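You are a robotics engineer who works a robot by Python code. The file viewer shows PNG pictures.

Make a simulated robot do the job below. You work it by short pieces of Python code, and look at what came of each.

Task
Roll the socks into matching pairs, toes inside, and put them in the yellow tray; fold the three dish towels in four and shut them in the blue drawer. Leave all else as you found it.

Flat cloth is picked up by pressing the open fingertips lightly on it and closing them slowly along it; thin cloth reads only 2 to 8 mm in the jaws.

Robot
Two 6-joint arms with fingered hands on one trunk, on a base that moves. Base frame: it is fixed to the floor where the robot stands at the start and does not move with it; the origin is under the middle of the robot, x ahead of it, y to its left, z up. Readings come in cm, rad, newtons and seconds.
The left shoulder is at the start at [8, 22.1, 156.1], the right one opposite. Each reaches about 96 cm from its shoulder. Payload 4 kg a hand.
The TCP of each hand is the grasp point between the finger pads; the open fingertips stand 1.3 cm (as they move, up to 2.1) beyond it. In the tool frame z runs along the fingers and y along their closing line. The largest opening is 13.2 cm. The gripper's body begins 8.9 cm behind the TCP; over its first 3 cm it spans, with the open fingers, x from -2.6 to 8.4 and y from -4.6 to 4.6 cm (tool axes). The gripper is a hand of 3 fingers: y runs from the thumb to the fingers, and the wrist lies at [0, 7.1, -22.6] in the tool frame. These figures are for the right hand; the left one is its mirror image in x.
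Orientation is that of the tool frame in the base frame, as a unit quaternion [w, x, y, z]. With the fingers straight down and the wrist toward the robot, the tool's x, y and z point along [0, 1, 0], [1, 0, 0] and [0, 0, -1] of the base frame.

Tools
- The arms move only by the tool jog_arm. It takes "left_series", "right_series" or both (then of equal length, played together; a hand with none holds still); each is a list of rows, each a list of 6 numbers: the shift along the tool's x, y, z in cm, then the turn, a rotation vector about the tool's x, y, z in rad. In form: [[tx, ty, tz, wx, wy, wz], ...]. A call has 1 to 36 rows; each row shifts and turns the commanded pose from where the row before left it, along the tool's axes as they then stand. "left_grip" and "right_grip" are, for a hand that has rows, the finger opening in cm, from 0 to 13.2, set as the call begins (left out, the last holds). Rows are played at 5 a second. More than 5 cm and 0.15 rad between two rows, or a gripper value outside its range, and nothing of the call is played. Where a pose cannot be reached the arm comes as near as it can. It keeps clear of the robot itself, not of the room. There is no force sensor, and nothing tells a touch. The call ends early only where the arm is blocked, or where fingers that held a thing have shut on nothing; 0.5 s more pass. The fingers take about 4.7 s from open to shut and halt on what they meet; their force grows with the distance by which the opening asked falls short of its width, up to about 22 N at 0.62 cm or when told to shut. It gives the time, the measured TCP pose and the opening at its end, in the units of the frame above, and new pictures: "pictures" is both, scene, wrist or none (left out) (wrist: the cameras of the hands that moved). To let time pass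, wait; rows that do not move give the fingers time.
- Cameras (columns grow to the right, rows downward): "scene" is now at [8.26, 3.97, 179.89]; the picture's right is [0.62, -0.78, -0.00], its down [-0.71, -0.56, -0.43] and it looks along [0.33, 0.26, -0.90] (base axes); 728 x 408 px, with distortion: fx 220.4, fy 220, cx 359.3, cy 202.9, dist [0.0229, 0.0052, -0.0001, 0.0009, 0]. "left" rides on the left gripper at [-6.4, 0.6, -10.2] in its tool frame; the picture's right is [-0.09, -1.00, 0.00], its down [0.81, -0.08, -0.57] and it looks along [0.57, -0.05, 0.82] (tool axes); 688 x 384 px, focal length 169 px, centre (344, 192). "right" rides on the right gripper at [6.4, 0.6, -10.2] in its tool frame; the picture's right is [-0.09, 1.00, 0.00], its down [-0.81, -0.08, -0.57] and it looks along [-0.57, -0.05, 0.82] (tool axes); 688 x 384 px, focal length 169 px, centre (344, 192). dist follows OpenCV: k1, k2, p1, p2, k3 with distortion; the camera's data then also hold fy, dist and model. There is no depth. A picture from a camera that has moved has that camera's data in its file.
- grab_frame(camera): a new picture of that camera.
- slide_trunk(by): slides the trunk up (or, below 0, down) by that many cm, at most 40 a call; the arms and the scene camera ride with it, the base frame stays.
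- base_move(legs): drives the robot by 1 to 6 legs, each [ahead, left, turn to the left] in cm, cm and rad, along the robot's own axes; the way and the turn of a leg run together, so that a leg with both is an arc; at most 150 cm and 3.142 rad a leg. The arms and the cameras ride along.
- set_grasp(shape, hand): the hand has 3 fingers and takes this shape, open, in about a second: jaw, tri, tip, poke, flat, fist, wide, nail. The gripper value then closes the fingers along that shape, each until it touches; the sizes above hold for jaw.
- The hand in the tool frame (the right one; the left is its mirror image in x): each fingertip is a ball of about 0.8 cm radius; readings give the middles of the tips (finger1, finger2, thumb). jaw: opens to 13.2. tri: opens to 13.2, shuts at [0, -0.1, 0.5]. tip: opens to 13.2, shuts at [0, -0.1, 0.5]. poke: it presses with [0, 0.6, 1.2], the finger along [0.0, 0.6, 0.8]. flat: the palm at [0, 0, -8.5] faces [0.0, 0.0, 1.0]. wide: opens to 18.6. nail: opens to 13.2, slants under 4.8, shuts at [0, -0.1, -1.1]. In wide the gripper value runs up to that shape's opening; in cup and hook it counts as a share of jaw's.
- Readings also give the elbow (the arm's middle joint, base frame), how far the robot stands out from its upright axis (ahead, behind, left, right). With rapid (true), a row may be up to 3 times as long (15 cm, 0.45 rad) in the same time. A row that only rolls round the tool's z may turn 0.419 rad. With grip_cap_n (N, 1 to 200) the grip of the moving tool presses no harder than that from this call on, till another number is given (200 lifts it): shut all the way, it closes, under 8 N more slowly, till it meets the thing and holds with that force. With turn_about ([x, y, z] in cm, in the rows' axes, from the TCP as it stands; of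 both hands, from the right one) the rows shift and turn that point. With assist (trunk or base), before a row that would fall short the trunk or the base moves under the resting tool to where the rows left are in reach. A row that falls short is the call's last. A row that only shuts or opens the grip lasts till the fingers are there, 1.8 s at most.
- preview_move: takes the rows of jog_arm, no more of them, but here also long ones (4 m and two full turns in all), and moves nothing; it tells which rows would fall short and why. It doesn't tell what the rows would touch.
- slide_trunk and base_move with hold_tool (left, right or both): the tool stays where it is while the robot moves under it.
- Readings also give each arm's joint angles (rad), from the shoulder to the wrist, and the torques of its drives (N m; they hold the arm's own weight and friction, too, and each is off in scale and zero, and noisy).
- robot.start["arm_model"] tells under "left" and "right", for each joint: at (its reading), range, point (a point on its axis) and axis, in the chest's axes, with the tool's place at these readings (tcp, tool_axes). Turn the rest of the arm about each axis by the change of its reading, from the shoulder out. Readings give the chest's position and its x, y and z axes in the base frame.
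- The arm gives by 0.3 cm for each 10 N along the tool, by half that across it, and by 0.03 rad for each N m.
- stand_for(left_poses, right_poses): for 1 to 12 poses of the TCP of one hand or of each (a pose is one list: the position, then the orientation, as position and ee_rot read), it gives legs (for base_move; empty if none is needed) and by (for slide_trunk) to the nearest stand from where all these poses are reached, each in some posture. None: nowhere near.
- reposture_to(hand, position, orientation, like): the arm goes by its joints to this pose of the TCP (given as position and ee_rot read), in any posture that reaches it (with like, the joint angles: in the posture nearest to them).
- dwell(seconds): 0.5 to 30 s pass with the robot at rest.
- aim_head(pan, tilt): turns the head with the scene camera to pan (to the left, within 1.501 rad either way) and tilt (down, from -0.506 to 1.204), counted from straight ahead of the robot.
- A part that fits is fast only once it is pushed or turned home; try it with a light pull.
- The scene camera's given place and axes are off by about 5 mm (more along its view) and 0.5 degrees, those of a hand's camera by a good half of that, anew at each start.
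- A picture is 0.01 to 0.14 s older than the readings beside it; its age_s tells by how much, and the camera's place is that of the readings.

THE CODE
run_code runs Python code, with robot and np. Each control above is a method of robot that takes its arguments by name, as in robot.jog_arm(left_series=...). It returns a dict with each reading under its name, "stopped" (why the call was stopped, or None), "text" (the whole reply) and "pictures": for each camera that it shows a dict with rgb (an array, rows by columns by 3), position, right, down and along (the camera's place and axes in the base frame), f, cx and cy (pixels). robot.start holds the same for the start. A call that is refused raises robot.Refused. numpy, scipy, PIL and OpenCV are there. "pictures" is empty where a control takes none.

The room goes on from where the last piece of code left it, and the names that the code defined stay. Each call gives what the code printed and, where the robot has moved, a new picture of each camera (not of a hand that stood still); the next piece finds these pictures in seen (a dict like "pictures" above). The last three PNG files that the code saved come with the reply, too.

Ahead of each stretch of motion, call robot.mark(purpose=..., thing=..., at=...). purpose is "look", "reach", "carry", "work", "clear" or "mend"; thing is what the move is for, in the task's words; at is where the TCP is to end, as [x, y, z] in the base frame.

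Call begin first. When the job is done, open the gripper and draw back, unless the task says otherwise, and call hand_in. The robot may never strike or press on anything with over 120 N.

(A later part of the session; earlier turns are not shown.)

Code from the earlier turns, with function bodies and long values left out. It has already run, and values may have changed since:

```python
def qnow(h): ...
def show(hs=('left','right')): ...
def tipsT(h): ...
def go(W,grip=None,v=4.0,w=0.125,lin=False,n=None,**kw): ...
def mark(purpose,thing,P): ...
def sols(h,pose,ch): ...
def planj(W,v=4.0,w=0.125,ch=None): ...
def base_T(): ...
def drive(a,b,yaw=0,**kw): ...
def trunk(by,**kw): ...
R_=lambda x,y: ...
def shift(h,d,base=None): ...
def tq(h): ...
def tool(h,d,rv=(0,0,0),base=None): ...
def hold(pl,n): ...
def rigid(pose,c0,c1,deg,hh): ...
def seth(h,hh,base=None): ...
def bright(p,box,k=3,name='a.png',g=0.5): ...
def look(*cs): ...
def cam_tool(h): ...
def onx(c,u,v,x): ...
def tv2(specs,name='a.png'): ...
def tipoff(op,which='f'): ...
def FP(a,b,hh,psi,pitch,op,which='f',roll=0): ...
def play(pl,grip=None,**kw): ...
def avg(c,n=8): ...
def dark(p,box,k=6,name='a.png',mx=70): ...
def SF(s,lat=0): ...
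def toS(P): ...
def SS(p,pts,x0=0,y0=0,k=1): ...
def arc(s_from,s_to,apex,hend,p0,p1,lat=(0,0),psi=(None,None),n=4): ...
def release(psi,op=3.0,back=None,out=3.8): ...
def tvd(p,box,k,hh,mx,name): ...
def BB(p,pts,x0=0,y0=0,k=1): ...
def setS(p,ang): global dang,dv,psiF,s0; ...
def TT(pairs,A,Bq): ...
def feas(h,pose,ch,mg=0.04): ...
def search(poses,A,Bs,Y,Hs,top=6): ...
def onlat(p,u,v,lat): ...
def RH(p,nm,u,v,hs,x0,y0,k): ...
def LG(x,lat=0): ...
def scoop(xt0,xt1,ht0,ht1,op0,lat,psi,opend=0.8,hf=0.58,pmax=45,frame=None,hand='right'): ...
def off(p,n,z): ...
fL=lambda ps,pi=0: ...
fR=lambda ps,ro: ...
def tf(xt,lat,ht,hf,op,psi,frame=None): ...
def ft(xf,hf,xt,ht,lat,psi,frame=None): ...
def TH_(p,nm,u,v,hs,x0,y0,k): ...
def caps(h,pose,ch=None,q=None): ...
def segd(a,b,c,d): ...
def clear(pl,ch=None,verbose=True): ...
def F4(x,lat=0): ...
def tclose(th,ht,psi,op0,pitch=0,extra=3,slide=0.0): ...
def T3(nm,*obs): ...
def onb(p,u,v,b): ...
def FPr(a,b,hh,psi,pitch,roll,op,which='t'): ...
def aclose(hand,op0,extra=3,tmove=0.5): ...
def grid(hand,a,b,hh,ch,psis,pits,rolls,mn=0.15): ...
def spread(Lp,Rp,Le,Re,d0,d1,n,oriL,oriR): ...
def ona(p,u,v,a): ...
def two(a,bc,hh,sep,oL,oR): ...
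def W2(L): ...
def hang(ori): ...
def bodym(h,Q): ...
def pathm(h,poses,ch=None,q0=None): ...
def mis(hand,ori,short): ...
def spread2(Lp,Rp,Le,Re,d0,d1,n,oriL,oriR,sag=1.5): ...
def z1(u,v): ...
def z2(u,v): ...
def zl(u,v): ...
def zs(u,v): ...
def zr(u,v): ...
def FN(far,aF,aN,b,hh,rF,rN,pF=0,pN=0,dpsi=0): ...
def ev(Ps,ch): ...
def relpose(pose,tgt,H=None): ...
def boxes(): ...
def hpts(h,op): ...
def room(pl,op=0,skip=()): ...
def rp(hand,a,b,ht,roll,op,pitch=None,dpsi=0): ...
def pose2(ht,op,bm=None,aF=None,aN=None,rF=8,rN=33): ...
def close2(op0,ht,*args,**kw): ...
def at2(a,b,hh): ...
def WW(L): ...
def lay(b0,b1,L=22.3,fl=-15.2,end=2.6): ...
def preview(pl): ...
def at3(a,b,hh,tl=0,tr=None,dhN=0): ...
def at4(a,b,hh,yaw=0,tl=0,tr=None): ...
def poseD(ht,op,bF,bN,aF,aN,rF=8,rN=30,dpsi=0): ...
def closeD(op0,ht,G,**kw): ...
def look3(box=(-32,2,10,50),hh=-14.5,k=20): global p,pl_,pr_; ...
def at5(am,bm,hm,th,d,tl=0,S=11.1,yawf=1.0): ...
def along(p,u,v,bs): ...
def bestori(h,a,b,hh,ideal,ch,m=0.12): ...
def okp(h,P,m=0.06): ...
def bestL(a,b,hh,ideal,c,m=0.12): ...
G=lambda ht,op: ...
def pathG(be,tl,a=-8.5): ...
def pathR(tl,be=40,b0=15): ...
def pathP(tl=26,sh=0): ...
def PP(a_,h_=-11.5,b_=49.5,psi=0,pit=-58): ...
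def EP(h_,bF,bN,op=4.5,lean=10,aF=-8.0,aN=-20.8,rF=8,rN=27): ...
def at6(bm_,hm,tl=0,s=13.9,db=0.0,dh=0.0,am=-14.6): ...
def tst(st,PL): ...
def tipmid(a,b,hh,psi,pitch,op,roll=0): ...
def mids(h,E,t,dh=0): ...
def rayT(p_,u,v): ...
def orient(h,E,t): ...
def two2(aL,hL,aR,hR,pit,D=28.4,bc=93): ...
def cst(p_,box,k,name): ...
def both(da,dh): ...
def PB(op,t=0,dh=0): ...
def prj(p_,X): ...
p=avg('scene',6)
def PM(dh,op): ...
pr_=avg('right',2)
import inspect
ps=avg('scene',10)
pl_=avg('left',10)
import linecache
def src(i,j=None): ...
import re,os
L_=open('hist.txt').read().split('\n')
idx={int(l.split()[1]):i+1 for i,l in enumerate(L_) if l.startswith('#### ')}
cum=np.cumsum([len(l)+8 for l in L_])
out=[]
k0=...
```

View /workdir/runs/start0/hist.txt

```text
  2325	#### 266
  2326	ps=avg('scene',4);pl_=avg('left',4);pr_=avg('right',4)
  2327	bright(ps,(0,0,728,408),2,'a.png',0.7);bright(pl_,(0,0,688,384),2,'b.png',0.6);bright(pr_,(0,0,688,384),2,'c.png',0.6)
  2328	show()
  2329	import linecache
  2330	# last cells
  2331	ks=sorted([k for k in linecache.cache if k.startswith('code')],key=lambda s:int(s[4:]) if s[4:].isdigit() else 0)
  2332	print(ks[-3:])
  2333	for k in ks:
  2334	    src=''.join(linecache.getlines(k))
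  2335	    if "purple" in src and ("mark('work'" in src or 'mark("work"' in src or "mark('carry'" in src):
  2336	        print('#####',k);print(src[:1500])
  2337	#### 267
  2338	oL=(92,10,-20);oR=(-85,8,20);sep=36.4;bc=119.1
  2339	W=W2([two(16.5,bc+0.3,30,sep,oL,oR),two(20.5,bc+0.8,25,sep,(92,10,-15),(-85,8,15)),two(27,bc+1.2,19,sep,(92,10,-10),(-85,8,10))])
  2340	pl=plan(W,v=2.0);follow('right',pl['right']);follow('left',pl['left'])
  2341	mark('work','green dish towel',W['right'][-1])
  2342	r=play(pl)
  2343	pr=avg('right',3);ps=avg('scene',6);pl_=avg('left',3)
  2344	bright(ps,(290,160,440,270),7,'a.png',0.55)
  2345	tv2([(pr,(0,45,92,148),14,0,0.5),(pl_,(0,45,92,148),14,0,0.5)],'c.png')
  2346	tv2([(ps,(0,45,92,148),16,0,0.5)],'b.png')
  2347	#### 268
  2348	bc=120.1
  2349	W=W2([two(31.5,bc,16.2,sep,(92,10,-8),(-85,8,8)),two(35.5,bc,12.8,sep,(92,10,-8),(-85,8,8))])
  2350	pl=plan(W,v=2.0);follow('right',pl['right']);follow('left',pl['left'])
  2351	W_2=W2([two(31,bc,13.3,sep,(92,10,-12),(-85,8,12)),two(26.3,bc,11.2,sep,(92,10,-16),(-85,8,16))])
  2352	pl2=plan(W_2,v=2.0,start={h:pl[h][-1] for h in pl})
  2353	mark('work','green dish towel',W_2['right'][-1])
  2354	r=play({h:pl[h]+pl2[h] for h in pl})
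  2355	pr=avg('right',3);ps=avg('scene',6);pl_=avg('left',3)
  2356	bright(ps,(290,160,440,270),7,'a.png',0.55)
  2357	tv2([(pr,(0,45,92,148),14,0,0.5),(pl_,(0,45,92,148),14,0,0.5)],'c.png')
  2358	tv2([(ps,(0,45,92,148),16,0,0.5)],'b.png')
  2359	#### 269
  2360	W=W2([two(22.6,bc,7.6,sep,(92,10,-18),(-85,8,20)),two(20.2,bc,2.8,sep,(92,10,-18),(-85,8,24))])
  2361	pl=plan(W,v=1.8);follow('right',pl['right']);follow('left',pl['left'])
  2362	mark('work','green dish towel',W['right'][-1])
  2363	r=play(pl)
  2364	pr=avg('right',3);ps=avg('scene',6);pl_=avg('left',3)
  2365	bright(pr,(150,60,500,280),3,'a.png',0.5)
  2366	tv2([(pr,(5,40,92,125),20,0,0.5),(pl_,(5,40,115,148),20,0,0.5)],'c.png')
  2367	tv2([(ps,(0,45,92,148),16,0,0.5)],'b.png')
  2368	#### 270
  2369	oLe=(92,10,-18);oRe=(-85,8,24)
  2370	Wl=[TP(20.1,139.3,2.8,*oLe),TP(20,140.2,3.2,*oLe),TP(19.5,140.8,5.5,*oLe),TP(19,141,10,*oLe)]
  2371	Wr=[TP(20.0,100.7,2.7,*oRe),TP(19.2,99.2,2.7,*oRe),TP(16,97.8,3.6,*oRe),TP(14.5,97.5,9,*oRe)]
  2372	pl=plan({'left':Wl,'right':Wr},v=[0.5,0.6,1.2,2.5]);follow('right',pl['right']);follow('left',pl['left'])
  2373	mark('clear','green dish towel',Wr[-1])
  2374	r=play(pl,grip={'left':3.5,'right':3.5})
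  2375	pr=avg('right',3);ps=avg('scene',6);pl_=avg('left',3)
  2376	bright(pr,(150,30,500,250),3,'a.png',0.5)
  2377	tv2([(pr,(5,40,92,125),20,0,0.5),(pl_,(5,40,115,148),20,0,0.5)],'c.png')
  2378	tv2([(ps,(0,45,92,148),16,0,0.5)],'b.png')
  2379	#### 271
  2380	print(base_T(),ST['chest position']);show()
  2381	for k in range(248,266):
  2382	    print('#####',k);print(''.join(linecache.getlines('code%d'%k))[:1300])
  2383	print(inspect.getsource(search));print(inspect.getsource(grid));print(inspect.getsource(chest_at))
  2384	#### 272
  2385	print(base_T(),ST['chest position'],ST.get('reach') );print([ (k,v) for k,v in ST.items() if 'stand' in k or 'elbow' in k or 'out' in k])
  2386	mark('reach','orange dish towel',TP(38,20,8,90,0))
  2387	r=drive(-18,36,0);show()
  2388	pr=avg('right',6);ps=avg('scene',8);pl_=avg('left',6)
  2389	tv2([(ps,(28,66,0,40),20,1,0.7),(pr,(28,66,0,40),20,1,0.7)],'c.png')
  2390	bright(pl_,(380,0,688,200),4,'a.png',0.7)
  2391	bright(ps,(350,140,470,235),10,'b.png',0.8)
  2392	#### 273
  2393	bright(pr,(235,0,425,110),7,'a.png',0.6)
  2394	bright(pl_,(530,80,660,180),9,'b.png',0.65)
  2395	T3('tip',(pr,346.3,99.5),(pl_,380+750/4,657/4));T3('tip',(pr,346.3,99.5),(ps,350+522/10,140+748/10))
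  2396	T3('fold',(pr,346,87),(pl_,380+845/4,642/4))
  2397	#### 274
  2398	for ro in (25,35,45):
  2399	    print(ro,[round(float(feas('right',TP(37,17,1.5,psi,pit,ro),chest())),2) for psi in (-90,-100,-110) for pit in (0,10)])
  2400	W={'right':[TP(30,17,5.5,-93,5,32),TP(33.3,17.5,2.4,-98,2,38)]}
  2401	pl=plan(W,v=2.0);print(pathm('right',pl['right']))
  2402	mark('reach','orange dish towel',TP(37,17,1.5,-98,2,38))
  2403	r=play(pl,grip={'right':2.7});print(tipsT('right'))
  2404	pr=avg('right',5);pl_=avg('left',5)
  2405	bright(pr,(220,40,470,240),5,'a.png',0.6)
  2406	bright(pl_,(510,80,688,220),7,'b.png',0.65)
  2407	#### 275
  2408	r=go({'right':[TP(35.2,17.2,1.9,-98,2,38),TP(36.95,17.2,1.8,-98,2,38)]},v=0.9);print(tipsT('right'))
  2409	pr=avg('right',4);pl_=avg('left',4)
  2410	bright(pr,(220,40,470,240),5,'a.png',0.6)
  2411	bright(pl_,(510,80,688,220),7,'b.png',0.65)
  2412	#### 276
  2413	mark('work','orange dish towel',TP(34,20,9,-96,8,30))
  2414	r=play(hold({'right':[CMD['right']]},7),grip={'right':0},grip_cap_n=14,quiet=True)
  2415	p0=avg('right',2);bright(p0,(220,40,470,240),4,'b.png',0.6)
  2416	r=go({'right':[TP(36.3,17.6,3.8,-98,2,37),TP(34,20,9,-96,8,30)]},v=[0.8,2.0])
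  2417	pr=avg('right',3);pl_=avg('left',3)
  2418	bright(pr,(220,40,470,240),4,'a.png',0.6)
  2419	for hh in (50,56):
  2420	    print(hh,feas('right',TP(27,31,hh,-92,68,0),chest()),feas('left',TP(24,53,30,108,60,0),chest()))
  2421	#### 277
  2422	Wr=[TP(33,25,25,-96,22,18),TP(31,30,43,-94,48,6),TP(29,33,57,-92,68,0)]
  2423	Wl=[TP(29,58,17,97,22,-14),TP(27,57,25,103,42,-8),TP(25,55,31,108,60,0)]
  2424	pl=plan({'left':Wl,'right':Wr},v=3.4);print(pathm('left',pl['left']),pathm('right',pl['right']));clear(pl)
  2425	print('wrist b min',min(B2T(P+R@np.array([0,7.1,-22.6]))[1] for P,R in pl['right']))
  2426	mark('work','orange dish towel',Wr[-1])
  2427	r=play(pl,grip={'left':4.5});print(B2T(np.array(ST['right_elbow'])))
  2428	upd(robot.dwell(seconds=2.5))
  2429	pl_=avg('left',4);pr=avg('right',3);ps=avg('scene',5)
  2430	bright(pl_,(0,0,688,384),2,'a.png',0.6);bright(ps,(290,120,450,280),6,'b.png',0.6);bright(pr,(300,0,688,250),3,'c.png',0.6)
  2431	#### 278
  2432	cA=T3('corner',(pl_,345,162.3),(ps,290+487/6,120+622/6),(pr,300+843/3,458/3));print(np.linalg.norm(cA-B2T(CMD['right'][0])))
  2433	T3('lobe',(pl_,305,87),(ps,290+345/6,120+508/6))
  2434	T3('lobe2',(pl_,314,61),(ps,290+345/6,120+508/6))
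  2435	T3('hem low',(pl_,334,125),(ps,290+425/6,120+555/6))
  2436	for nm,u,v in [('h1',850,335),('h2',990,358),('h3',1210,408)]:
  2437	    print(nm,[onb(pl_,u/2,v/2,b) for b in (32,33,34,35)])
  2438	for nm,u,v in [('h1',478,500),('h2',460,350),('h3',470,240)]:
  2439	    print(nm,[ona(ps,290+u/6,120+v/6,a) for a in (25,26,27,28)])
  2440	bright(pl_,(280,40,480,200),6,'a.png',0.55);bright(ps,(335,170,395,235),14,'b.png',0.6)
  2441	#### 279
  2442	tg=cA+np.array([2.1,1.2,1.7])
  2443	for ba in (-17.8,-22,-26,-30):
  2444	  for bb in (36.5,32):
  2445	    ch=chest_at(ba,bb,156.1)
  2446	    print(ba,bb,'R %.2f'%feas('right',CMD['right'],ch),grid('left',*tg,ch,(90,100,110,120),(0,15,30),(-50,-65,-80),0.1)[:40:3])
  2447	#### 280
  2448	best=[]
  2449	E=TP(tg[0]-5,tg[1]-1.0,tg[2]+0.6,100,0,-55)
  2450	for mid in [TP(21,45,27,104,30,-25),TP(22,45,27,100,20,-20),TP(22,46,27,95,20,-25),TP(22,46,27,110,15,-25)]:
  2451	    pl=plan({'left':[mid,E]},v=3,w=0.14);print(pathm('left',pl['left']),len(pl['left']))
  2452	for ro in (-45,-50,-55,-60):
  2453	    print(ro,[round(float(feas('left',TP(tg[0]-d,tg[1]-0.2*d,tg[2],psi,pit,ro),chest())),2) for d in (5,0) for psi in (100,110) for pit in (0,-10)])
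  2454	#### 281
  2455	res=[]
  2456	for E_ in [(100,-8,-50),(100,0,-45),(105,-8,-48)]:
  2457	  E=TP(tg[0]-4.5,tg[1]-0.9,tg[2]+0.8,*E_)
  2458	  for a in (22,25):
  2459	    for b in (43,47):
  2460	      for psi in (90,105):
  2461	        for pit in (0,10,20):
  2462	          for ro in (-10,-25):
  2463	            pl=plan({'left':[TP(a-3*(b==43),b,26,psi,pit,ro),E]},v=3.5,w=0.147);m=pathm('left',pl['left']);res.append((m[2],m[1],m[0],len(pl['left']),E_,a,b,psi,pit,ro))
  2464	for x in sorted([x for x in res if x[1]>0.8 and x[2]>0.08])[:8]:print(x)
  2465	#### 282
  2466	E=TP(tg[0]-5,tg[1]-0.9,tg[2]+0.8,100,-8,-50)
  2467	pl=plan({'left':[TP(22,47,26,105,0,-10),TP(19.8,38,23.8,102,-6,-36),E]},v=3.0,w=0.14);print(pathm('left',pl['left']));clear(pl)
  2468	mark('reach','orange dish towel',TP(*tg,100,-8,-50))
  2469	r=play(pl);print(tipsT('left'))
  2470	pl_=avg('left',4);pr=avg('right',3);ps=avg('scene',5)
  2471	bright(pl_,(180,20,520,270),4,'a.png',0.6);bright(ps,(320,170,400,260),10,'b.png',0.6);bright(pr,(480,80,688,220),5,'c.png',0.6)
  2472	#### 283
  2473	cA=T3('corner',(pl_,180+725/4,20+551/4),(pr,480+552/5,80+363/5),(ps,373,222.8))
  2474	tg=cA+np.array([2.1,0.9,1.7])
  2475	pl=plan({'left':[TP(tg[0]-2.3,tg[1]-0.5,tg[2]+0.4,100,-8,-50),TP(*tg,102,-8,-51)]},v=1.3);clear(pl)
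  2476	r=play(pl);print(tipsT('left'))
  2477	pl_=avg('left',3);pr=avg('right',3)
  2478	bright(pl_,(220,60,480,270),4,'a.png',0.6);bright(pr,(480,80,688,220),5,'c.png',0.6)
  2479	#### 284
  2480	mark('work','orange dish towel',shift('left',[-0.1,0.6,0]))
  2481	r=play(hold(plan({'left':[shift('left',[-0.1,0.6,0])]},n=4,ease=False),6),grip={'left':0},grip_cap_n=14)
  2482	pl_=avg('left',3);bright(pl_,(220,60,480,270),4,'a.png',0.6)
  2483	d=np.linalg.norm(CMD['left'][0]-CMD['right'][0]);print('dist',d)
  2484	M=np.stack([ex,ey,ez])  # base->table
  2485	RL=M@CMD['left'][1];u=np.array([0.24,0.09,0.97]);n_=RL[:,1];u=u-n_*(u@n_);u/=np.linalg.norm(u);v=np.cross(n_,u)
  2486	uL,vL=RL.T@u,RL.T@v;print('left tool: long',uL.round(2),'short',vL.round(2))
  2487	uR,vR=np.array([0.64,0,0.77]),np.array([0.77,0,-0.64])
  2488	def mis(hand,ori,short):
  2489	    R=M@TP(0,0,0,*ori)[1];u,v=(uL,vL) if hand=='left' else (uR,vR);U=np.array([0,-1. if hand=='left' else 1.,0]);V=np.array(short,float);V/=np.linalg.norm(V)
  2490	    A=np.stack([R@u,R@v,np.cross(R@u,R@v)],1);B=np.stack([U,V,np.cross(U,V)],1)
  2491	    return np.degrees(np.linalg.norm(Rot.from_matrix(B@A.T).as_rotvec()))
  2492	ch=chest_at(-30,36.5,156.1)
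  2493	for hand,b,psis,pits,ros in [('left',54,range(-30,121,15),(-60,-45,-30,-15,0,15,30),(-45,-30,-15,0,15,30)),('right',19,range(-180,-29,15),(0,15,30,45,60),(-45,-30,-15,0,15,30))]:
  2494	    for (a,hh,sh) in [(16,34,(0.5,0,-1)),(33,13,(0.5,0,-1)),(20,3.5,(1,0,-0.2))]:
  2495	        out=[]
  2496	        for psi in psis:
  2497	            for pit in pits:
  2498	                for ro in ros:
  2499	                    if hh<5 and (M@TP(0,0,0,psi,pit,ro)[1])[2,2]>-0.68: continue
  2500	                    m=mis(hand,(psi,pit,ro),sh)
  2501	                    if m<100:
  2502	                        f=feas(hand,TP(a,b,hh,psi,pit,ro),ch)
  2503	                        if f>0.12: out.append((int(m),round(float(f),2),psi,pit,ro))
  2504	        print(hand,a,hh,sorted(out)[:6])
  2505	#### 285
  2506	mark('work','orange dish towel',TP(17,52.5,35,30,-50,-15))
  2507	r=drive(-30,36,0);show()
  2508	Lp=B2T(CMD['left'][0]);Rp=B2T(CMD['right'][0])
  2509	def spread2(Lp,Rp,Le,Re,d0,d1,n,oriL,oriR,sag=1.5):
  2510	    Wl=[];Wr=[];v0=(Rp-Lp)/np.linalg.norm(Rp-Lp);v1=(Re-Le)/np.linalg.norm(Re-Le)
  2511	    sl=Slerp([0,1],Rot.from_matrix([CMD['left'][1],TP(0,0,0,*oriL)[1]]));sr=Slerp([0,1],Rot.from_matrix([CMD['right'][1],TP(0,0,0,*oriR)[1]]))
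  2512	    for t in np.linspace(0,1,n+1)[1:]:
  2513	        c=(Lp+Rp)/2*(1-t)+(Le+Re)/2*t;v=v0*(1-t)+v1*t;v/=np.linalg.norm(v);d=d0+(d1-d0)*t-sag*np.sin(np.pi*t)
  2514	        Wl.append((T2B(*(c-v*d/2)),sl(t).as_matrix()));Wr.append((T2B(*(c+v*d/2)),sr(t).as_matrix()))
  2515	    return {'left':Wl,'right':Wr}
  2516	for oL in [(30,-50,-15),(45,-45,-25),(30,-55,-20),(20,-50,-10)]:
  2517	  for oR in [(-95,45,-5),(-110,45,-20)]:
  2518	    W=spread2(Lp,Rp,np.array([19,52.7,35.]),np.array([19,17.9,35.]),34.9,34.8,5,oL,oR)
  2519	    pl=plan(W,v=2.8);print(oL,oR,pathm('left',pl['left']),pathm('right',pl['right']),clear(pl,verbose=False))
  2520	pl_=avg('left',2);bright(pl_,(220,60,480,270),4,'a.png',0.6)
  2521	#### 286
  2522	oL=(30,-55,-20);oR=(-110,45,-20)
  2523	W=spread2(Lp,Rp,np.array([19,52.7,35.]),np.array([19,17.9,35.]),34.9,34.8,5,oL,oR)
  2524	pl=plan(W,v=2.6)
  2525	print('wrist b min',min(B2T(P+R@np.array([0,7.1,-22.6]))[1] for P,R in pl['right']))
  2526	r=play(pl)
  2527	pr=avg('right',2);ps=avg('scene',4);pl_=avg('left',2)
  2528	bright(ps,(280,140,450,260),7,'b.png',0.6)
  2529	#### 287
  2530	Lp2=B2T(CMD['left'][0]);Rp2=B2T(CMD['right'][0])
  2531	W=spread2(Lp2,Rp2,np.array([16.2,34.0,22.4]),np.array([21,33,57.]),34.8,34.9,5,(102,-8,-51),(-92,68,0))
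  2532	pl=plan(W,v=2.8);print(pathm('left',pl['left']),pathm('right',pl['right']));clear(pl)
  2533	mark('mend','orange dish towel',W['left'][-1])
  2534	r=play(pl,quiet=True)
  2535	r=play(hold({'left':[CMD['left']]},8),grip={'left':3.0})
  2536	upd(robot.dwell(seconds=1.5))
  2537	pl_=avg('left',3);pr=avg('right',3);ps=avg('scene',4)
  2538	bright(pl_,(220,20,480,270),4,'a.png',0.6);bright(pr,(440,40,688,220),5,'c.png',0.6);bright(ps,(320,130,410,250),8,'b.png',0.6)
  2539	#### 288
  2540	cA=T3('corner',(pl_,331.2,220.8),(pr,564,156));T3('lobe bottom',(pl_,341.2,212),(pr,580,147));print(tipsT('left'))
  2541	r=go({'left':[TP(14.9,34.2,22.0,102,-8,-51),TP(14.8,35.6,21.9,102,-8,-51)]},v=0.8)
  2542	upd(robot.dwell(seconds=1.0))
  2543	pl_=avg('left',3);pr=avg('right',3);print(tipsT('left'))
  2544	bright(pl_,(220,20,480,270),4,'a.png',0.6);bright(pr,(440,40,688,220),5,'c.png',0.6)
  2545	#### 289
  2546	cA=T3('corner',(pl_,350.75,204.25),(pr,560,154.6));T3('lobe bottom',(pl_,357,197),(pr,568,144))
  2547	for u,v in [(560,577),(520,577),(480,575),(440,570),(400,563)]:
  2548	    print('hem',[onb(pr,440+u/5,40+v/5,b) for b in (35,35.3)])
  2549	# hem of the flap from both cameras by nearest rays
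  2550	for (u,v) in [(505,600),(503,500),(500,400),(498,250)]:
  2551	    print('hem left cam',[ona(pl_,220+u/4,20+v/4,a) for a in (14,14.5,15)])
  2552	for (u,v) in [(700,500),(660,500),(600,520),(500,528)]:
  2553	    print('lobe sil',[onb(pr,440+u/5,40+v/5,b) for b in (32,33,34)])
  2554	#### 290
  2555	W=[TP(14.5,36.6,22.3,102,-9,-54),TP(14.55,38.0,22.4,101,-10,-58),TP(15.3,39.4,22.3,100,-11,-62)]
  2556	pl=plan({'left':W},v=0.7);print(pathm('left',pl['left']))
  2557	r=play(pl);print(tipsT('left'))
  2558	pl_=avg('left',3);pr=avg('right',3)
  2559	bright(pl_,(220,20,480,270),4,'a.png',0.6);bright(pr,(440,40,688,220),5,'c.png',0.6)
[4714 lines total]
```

View /workdir/runs/start0/hist.txt

```text
  3025	#### 336
  3026	mark('carry','green dish towel',at2(-8.4,18.5,-12.6)['left'])
  3027	r=drive(-58,50,-0.28);show()
  3028	def at3(a,b,hh,tl=0,tr=None,dhN=0):
  3029	    "as at2, the hands leaning so that the fingers point tl degrees to the left"
  3030	    tr=tl if tr is None else tr;P=at2(a,b,hh)
  3031	    return {'left':(P['left'][0],rod(ex,rad(tl))@P['left'][1]),'right':(P['right'][0]+ez*dhN,rod(ex,rad(tr))@P['right'][1])}
  3032	print((M@at3(0,0,0,30)['left'][1])[:,2])
  3033	for H in (144,136):
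  3034	  ch=chest_at(-58,50,H,-0.28)
  3035	  for tl,tr in ((0,0),(20,10),(30,15),(30,30),(40,20)):
  3036	    print(H,tl,tr,[tuple(round(float(x),2) for x in ev([at3(-8.4,b,hh+H-136,tl,tr)],ch)) for b,hh in ((46,9),(38,5),(30,-1),(24,-6))])
  3037	#### 337
  3038	pl=plan(WW([at3(-6,40.5,26,12,12),at3(-10.5,41.5,19,30,28)]),v=2.2,w=0.1);print(pathm('left',pl['left']),pathm('right',pl['right']));clear(pl)
  3039	r=play(pl)
  3040	trunk(-8);show()
  3041	pr=avg('right',4);pl_=avg('left',4);ps=avg('scene',6)
  3042	bright(pr,(200,0,550,280),3,'a.png',0.55);bright(pl_,(200,40,550,330),3,'c.png',0.55);bright(ps,(300,150,440,280),7,'b.png',0.6)
  3043	#### 338
  3044	T3('far R',(pl_,200+752/3,40+218/3),(pr,200+657/3,225/3))
  3045	print('near L',[B2T(onz(ps,300+383/7,150+650/7,ZT+hh)).round(1) for hh in (-12,-10,-8,-6)])
  3046	print('far L',[B2T(onz(pl_,200+465/3,40+297/3,ZT+hh)).round(1) for hh in (-9,-6,-3,0)])
  3047	#### 339
  3048	L1=[at3(-9.8,46,11,26,28),at3(-9.3,45,9.3,27,28),at3(-9,41.5,7.0,29,28),at3(-8.8,36.5,4.4,30,28),at3(-8.6,31,0.2,28,26)]
  3049	L2=[at3(-8.4,25,-5.8,18,16),at3(-8.4,20.8,-10,7,5),at3(-8.4,18.5,-12.3,2,0)]
  3050	pl=plan(WW(L1+L2),v=1.8);print(pathm('left',pl['left']),pathm('right',pl['right']),room(pl,0,skip=[('tip','floor'),('kn','floor'),('th','floor')]));clear(pl)
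  3051	pl=plan(WW(L1),v=1.7)
  3052	r=play(pl)
  3053	pr=avg('right',4);pl_=avg('left',4);ps=avg('scene',6)
  3054	bright(pr,(150,0,500,280),3,'a.png',0.55);bright(pl_,(150,40,500,330),3,'c.png',0.55);bright(ps,(300,150,440,280),7,'b.png',0.6)
  3055	#### 340
  3056	pl=plan(WW(L2),v=1.7,w=0.1)
  3057	r=play(pl)
  3058	pr=avg('right',4);pl_=avg('left',4);ps=avg('scene',6)
  3059	bright(pr,(40,0,440,280),3,'a.png',0.55);tv2([(pr,(-30,2,10,50),20,-14.3,0.55),(pl_,(-30,2,10,50),20,-14.3,0.55)],'c.png')
  3060	#### 341
  3061	def at4(a,b,hh,yaw=0,tl=0,tr=None):
  3062	    "as at3, the pair turned by yaw degrees about the vertical through their middle"
  3063	    P=at3(a,b,hh,tl,tr);c=(P['left'][0]+P['right'][0])/2;Q=rod(ez,rad(yaw))
  3064	    return {h:(c+Q@(P[h][0]-c),Q@P[h][1]) for h in P}
  3065	SK=[('tip','floor'),('kn','floor'),('th','floor')]
  3066	U=[at4(-8.6,21,-7,0,5),at4(-9,21,2,-5,3),at4(-9.3,19,10,-12,0)]
  3067	Ld=[at4(-9.3,19.5,7,-13),at4(-9.1,23,4,-14),at4(-8.8,28,0,-14),at4(-8.6,34,-6,-14),at4(-8.5,39.5,-11.6,-14)]
  3068	pl=plan(WW(U+Ld),v=2.2);print(pathm('left',pl['left']),pathm('right',pl['right']),room(pl,0,skip=SK));clear(pl);print(preview(pl))
  3069	#### 342
  3070	mark('mend','green dish towel',Ld[-1]['left'])
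  3071	U=[at4(-8.6,21,-7,0,5),at4(-9,21,2,-5,3),at4(-9.3,18.5,11,-12,0)]
  3072	r=play(plan(WW(U),v=2.4),quiet=True)
  3073	r=play(plan(WW(Ld),v=1.8))
  3074	pr=avg('right',4);pl_=avg('left',4);ps=avg('scene',6)
  3075	bright(pr,(260,0,660,280),3,'a.png',0.55);tv2([(pr,(-32,2,8,50),19,-14.3,0.55),(pl_,(-32,2,8,50),19,-14.3,0.55)],'c.png')
  3076	#### 343
  3077	FL=-14.85   # the drawer floor is this much below the table's top
  3078	def poseD(ht,op,bF,bN,aF,aN,rF=8,rN=30,dpsi=0):
  3079	    return {'left':rp('left',aF,bF,ht+FL,rF,op,dpsi=dpsi),'right':rp('right',aN,bN,ht+FL,rN,op,dpsi=dpsi)}
  3080	L=[at4(-8.5,39.3,-11.4,-14),at4(-8.6,38.5,-9.5,-13),at4(-8.8,33,-6,-10),poseD(7.5,2.6,23,24.5,-8.6,-19.6,dpsi=-6)]
  3081	pl=plan(WW(L),v=[0.1,0.8,2,2.4]);print(pathm('left',pl['left']),pathm('right',pl['right']),room(pl,2.6,skip=SK));clear(pl)
  3082	mark('mend','green dish towel',poseD(0.7,2.6,22,23.5,-8.6,-19.6)['left'])
  3083	r=play(pl,grip={'left':2.6,'right':2.6})
  3084	pr=avg('right',5);pl_=avg('left',5);ps=avg('scene',6)
  3085	bright(pr,(130,0,530,280),3,'a.png',0.55);bright(pl_,(130,40,530,320),3,'b.png',0.55);tv2([(pr,(-32,2,8,50),19,-14.3,0.55),(pl_,(-32,2,8,50),19,-14.3,0.55)],'c.png')
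  3086	#### 344
  3087	G=(22.7,23.6,-8.1,-18.9)
  3088	pl=plan(WW([poseD(3.2,2.6,*G,dpsi=-4),poseD(0.6,2.6,*G,dpsi=-4)]),v=[1.8,0.7]);print(room(pl,2.6,skip=SK));clear(pl)
  3089	r=play(pl);print(tipsT('left')[:,2]-FL,tipsT('right')[:,2]-FL)
  3090	pr=avg('right',3);pl_=avg('left',3)
  3091	bright(pr,(130,0,530,280),3,'a.png',0.55);bright(pl_,(130,40,530,320),3,'b.png',0.55)
  3092	#### 345
  3093	for ht in (0.1,-0.3,-0.7,-1.1):
  3094	    r=play(WW([poseD(ht,2.6,*G,dpsi=-4)]),quiet=True)
  3095	    e=[(meas(h)[0]-CMD[h][0])[2] for h in ('left','right')];print(ht,np.round(e,2),tipsT('left')[:,2]-FL,tipsT('right')[:,2]-FL)
  3096	    if min(e)>0.1: break
  3097	pr=avg('right',3);pl_=avg('left',3)
  3098	bright(pr,(130,0,530,280),3,'a.png',0.55)
  3099	#### 346
  3100	def closeD(op0,ht,G,**kw):
  3101	    N=int(np.ceil(op0/0.56));S=[poseD(ht,max(0,op0-0.56*k),*G,**kw) for k in range(1,N+1)];S+=[S[-1]]*3
  3102	    return WW(S)
  3103	r=play(closeD(2.6,0.15,G,dpsi=-4),grip={'left':0,'right':0},grip_cap_n=14)
  3104	p0=avg('right',2);bright(p0,(150,0,550,280),3,'b.png',0.55)
  3105	r=go({h:[shift(h,[0,0.3,1.6]),shift(h,[0,2.5,8])] for h in ('left','right')},v=[0.6,1.6])
  3106	pr=avg('right',3);pl_=avg('left',3)
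  3107	bright(pr,(130,0,530,280),3,'a.png',0.55);bright(pl_,(130,40,530,320),3,'c.png',0.55)
  3108	#### 347
  3109	ORI={h:CMD[h][1] for h in CMD};OFF={h:B2T(CMD[h][0])-B2T(CMD['left'][0]) for h in CMD};print(OFF)
  3110	# square the pair with the drawer
  3111	Q=rod(ez,rad(4));ORI={h:Q@ORI[h] for h in ORI};OFF['right']=np.array([-11.1,0,0.1])
  3112	U=[at2(-8.6,31,1),at2(-9,37,8),at2(-9,39,13)]
  3113	pl=plan(WW(U),v=2.2);print(pathm('left',pl['left']),pathm('right',pl['right']));clear(pl)
  3114	for H in (150,146,142,138):
  3115	    ch=chest_at(base_T()[0],base_T()[1],H,-0.3)
  3116	    print(H,[tuple(round(float(x),2) for x in ev([at2(-8.6,b,hh)],ch)) for b,hh in ((39,27),(30,19),(21,11),(13,4),(22,1),(30,-6),(33,-12.5))])
  3117	#### 348
  3118	mark('mend','green dish towel',at2(-8.6,33,-12.5)['left'])
  3119	r=play(plan(WW([at2(-8.4,31,-1.5)]),v=2.2),quiet=True)
  3120	trunk(8)
  3121	pl=plan(WW([at2(-9,36,14),at2(-9,39,27.5)]),v=2.4);print(pathm('left',pl['left']),pathm('right',pl['right']));clear(pl)
  3122	r=play(pl)
  3123	pr=avg('right',3);pl_=avg('left',3);ps=avg('scene',5)
  3124	bright(pr,(200,0,500,280),3,'a.png',0.55);bright(pl_,(200,60,500,330),3,'c.png',0.55);bright(ps,(290,130,430,280),7,'b.png',0.6)
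  3125	#### 349
  3126	import inspect,linecache
  3127	for f in (at2,at3,at4,WW,lay,plan,play,room,tv2,avg,bright,mark,pose2,close2,poseD,closeD):
  3128	    try:
  3129	        print(inspect.getsource(f))
  3130	    except Exception as e:
  3131	        print(f,e)
  3132	print({h:B2T(CMD[h][0]).round(1) for h in CMD})
  3133	#### 350
  3134	p=avg('scene',6)
  3135	Image.fromarray((255*(p['rgb']/255.)**0.7).astype(np.uint8)).resize((1456,816),Image.LANCZOS).save('a.png')
  3136	pl_=avg('left',4);pr_=avg('right',4)
  3137	W_=Image.new('RGB',(1376,384));W_.paste(Image.fromarray(pl_['rgb']),(0,0));W_.paste(Image.fromarray(pr_['rgb']),(688,0));W_.save('b.png')
  3138	#### 351
  3139	A=-8.6
  3140	W=[at2(A,39,25.7),at2(A,35.5,23),at2(A,30.5,19.3),at2(A,22,11.5),at2(A,14.5,4.5)]
  3141	pl=plan(WW(W),v=2.2)
  3142	print(len(pl['left']),room(pl,0,skip=SK),clear(pl))
  3143	mark('mend','green dish towel',W[-1]['left'])
  3144	r=play(pl)
  3145	p=avg('scene',6);pl_=avg('left',4);pr_=avg('right',4)
  3146	bright(p,(260,150,460,310),6,'a.png',0.7)
  3147	W_=Image.new('RGB',(1376,384));W_.paste(Image.fromarray(pl_['rgb']),(0,0));W_.paste(Image.fromarray(pr_['rgb']),(688,0));W_.save('b.png')
  3148	tv2([(p,(-35,5,5,70),12,-15,0.7),(pl_,(-35,5,5,70),12,-15,0.7)],'c.png')
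  3149	#### 352
  3150	tv2([(pr_,(-32,2,5,50),26,-14.8,0.7)],'a.png')
  3151	tv2([(pl_,(-32,2,5,50),26,-14.8,0.7)],'c.png')
  3152	bright(pr_,(150,0,420,260),4,'b.png',0.7)
  3153	#### 353
  3154	W=[at4(-8.7,19.8,4.0,0,-2),at4(-8.9,27,2.2,1,-6),at4(-9.0,32.8,-1.8,2,-10),at4(-9.1,36.3,-7.0,3,-14)]
  3155	pl=plan(WW(W),v=2.2)
  3156	print(len(pl['left']),room(pl,0,skip=SK),clear(pl),preview(pl))
  3157	for h in W[-1]: print(h,B2T(W[-1][h][0]))
  3158	print(ev([W[-1],at4(-9.1,37.5,-12.3,3,-16)],chest()))
  3159	#### 354
  3160	mark('mend','green dish towel',W[-1]['left'])
  3161	r=play(pl)
  3162	p=avg('scene',6);pl_=avg('left',4);pr_=avg('right',4)
  3163	W_=Image.new('RGB',(1376,384));W_.paste(Image.fromarray(pl_['rgb']),(0,0));W_.paste(Image.fromarray(pr_['rgb']),(688,0));W_.save('b.png')
  3164	tv2([(p,(-32,2,10,50),20,-14.5,0.7)],'a.png')
  3165	tv2([(pl_,(-32,2,10,50),20,-14.5,0.7),(pr_,(-32,2,10,50),20,-14.5,0.7)],'c.png')
  3166	#### 355
  3167	W=[at4(-9.1,38,-9.3,3,-16),at4(-9.1,38.6,-11.6,3,-18)]
  3168	pl=plan(WW(W),v=1.0)
  3169	print(len(pl['left']),room(pl,0,skip=SK),clear(pl))
  3170	mark('mend','green dish towel',W[-1]['left'])
  3171	r=play(pl)
  3172	def look3(box=(-32,2,10,50),hh=-14.5,k=20):
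  3173	    global p,pl_,pr_
  3174	    p=avg('scene',6);pl_=avg('left',4);pr_=avg('right',4)
  3175	    tv2([(p,box,k,hh,0.7)],'a.png')
  3176	    tv2([(pl_,box,k,hh,0.7),(pr_,box,k,hh,0.7)],'c.png')
  3177	look3()
  3178	#### 356
  3179	bright(pr_,(290,0,520,260),4,'a.png',0.9)
  3180	bright(pl_,(300,110,530,300),5,'b.png',0.9)
  3181	bright(p,(345,195,415,260),14,'c.png',0.8)
  3182	#### 357
  3183	def at5(am,bm,hm,th,d,tl=0,S=11.1,yawf=1.0):
  3184	    "pair by its middle; far hand ahead by d along the direction th (deg, from +b toward up)"
  3185	    u=np.array([0,np.cos(rad(th)),np.sin(rad(th))]);s=np.sqrt(S*S-d*d)
  3186	    yaw=np.arctan2(d*u[1],s)*yawf
  3187	    out={}
  3188	    for h,sg in (('left',1),('right',-1)):
  3189	        X=np.array([am,bm,hm])+sg*(np.array([s/2,0,0])+u*d/2)
  3190	        out[h]=(T2B(*X),rod(ez,yaw)@rod(ex,rad(tl))@ORI[h])
  3191	    return out
  3192	am=-14.6
  3193	W=[at5(am,37,-6.5,25,1.6,-13),at5(am,33,1,55,2.3,-7),at5(am,28,8,85,2.3,-2),at5(am,27,11,90,2.3,0)]
  3194	pl=plan(WW(W),v=2.0)
  3195	print(len(pl['left']),room(pl,0,skip=SK),clear(pl),preview(pl))
  3196	for w in W: print([B2T(w[h][0]).round(1) for h in w],ev([w],chest()))
  3197	#### 358
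  3198	mark('mend','green dish towel',W[-1]['left'])
  3199	r=play(pl)
  3200	p=avg('scene',6);pl_=avg('left',4);pr_=avg('right',4)
  3201	bright(pr_,(200,0,480,280),4,'a.png',0.8)
  3202	bright(pl_,(200,60,480,300),4,'b.png',0.8)
  3203	bright(p,(320,160,440,280),9,'c.png',0.7)
  3204	#### 359
  3205	p=avg('scene',16)
  3206	tv2([(p,(-32,2,10,50),24,-15,0.7)],'a.png')
  3207	tv2([(pl_,(-32,2,10,50),20,-15,0.7),(pr_,(-32,2,10,50),20,-15,0.7)],'c.png')
  3208	bright(p,(345,185,410,260),14,'b.png',0.6)
  3209	print(B2T(np.array(p['position'])))
  3210	#### 360
  3211	W=[at5(am,20,9.5,100,2.3,3),at5(am,13.5,6,108,2.3,6),at5(am,11.8,3.2,108,2.3,6)]
  3212	pl=plan(WW(W),v=1.8)
  3213	print(len(pl['left']),room(pl,0,skip=SK),clear(pl))
  3214	for w in W: print([B2T(w[h][0]).round(1) for h in w],ev([w],chest()))
  3215	mark('mend','green dish towel',W[-1]['left'])
  3216	r=play(pl)
  3217	look3((-32,2,5,45),-15)
  3218	#### 361
  3219	pr_=avg('right',10);pl_=avg('left',10)
  3220	bright(pr_,(160,0,400,250),5,'a.png',0.7)
  3221	bright(pl_,(180,80,400,280),5,'b.png',0.7)
  3222	#### 362
  3223	W=[at5(am,18.9,3.9,90,2.4,2),at5(am,26.5,1.9,65,2.5,-4),at5(am,32.2,-2.6,42,2.6,-10),at5(am,35.2,-7.5,22,2.7,-14)]
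  3224	pl=plan(WW(W),v=1.8)
  3225	print(len(pl['left']),room(pl,0,skip=SK),clear(pl))
  3226	for w in W: print([B2T(w[h][0]).round(1) for h in w],ev([w],chest()))
  3227	mark('mend','green dish towel',W[-1]['left'])
  3228	r=play(pl)
  3229	look3((-32,2,10,50),-14.5)
  3230	bright(pr_,(260,0,520,280),4,'b.png',0.8)
  3231	#### 363
  3232	E=at5(am+0.1,36.4,-12.2,0,2.2,-14)
  3233	pl=plan(WW([at5(am+0.05,36.1,-9.8,10,2.5,-14),E]),v=1.2)
  3234	print(len(pl['left']),room(pl,0,skip=SK),clear(pl))
  3235	print(room(WW([E]),2.6,skip=SK))
  3236	U=[at5(am+0.1,37.0,-10.2,0,2.2,-13),at5(am+0.3,39,-4,0,1.5,-8),at5(am,42,4,0,0,0)]
  3237	pu=plan(WW(U),v=[1.2,2.5,3],start=E)
  3238	print(len(pu['left']),room(pu,2.6,skip=SK),clear(pu),ev(U,chest()))
  3239	#### 364
  3240	E=at5(am+0.4,36.4,-12.2,0,2.2,-14)
  3241	pl=plan(WW([at5(am+0.2,36.1,-9.8,10,2.5,-14),E]),v=1.2)
  3242	mark('mend','green dish towel',E['left'])
  3243	r=play(pl)
  3244	U=[at5(am+0.4,37.0,-10.2,0,2.2,-13),at5(am+0.4,39,-4,0,1.5,-8),at5(am,42,4,0,0,0)]
  3245	pu=plan(WW(U),v=[1.0,2.5,3],start=E)
  3246	pu={h:[E[h]]*5+pu[h] for h in pu}
  3247	mark('clear','green dish towel',U[-1]['left'])
  3248	r=play(pu,{'left':2.6,'right':2.6})
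  3249	look3((-32,2,10,50),-14.5)
  3250	bright(pr_,(300,40,520,260),5,'b.png',0.8)
  3251	#### 365
  3252	pl_=avg('left',16);pr_=avg('right',16)
  3253	bright(pl_,(350,105,500,225),8,'a.png',0.7)
  3254	bright(pr_,(340,75,480,215),8,'b.png',0.6)
  3255	print(B2T(np.array(pl_['position'])),B2T(np.array(pr_['position'])))
  3256	print(inspect.getsource(rp));print(inspect.getsource(TP));print(inspect.getsource(T3));print(inspect.getsource(hpts));print(inspect.getsource(boxes))
  3257	#### 366
  3258	import time,datetime
  3259	print(datetime.datetime.utcnow())
  3260	ks=[k for k in linecache.cache if k.startswith('code')]
  3261	ks=sorted(ks,key=lambda k:int(k[4:]) if k[4:].isdigit() else -1);print(len(ks),ks[-3:])
  3262	for k in ks:
  3263	    s=''.join(linecache.getlines(k))
  3264	    if 'mark(' in s and 'towel' in s:
  3265	        import re
  3266	        m=re.findall(r"mark\('(\w+)','([^']*)'",s)
  3267	        print(k,len(s),[(a,b[:8]) for a,b in m])
  3268	#### 367
  3269	for i in (251,253,254,255,258,262,263,267,268,269,270,292,295,296,297,299,301):
  3270	    print('##',i);print(''.join(linecache.getlines('code%d'%i)))
  3271	#### 368
  3272	for i in (260,261,264,265,266,316,318,319,324,329,331,332,335,336,342,343):
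  3273	    print('##',i);print(''.join(linecache.getlines('code%d'%i)))
  3274	#### 369
  3275	for f in (FP,FPr,two,spread,W2,Rdown,relpose,drive,search,ev,go,clear,tipoff):
  3276	    try: print(inspect.getsource(f))
  3277	    except Exception as e: print(e)
  3278	for i in (256,257,259,260,261,264,265,266):
  3279	    print('##',i);print(''.join(linecache.getlines('code%d'%i))[:900])
  3280	#### 370
  3281	ch=chest()
  3282	for dpsi in (0,-20,-35,20):
  3283	    for ro in (-8,0,8):
  3284	        P=rp('left',-24.2,35.6,FL+0.2,ro,2.3,dpsi=dpsi);Pu=(P[0]+ez*12,P[1])
  3285	        print(dpsi,ro,round(feas('left',P,ch),2),round(feas('left',Pu,ch),2),room({'left':[P]},2.3,skip=SK))
  3286	for P in [TP(-18,14,12,-90,15,25),TP(-18,12,16,-95,20,15),TP(-15,10,20,-100,26,8),TP(-20,10,22,-100,30,8)]:
  3287	    print(round(feas('right',P,ch),2))
[4714 lines total]
```

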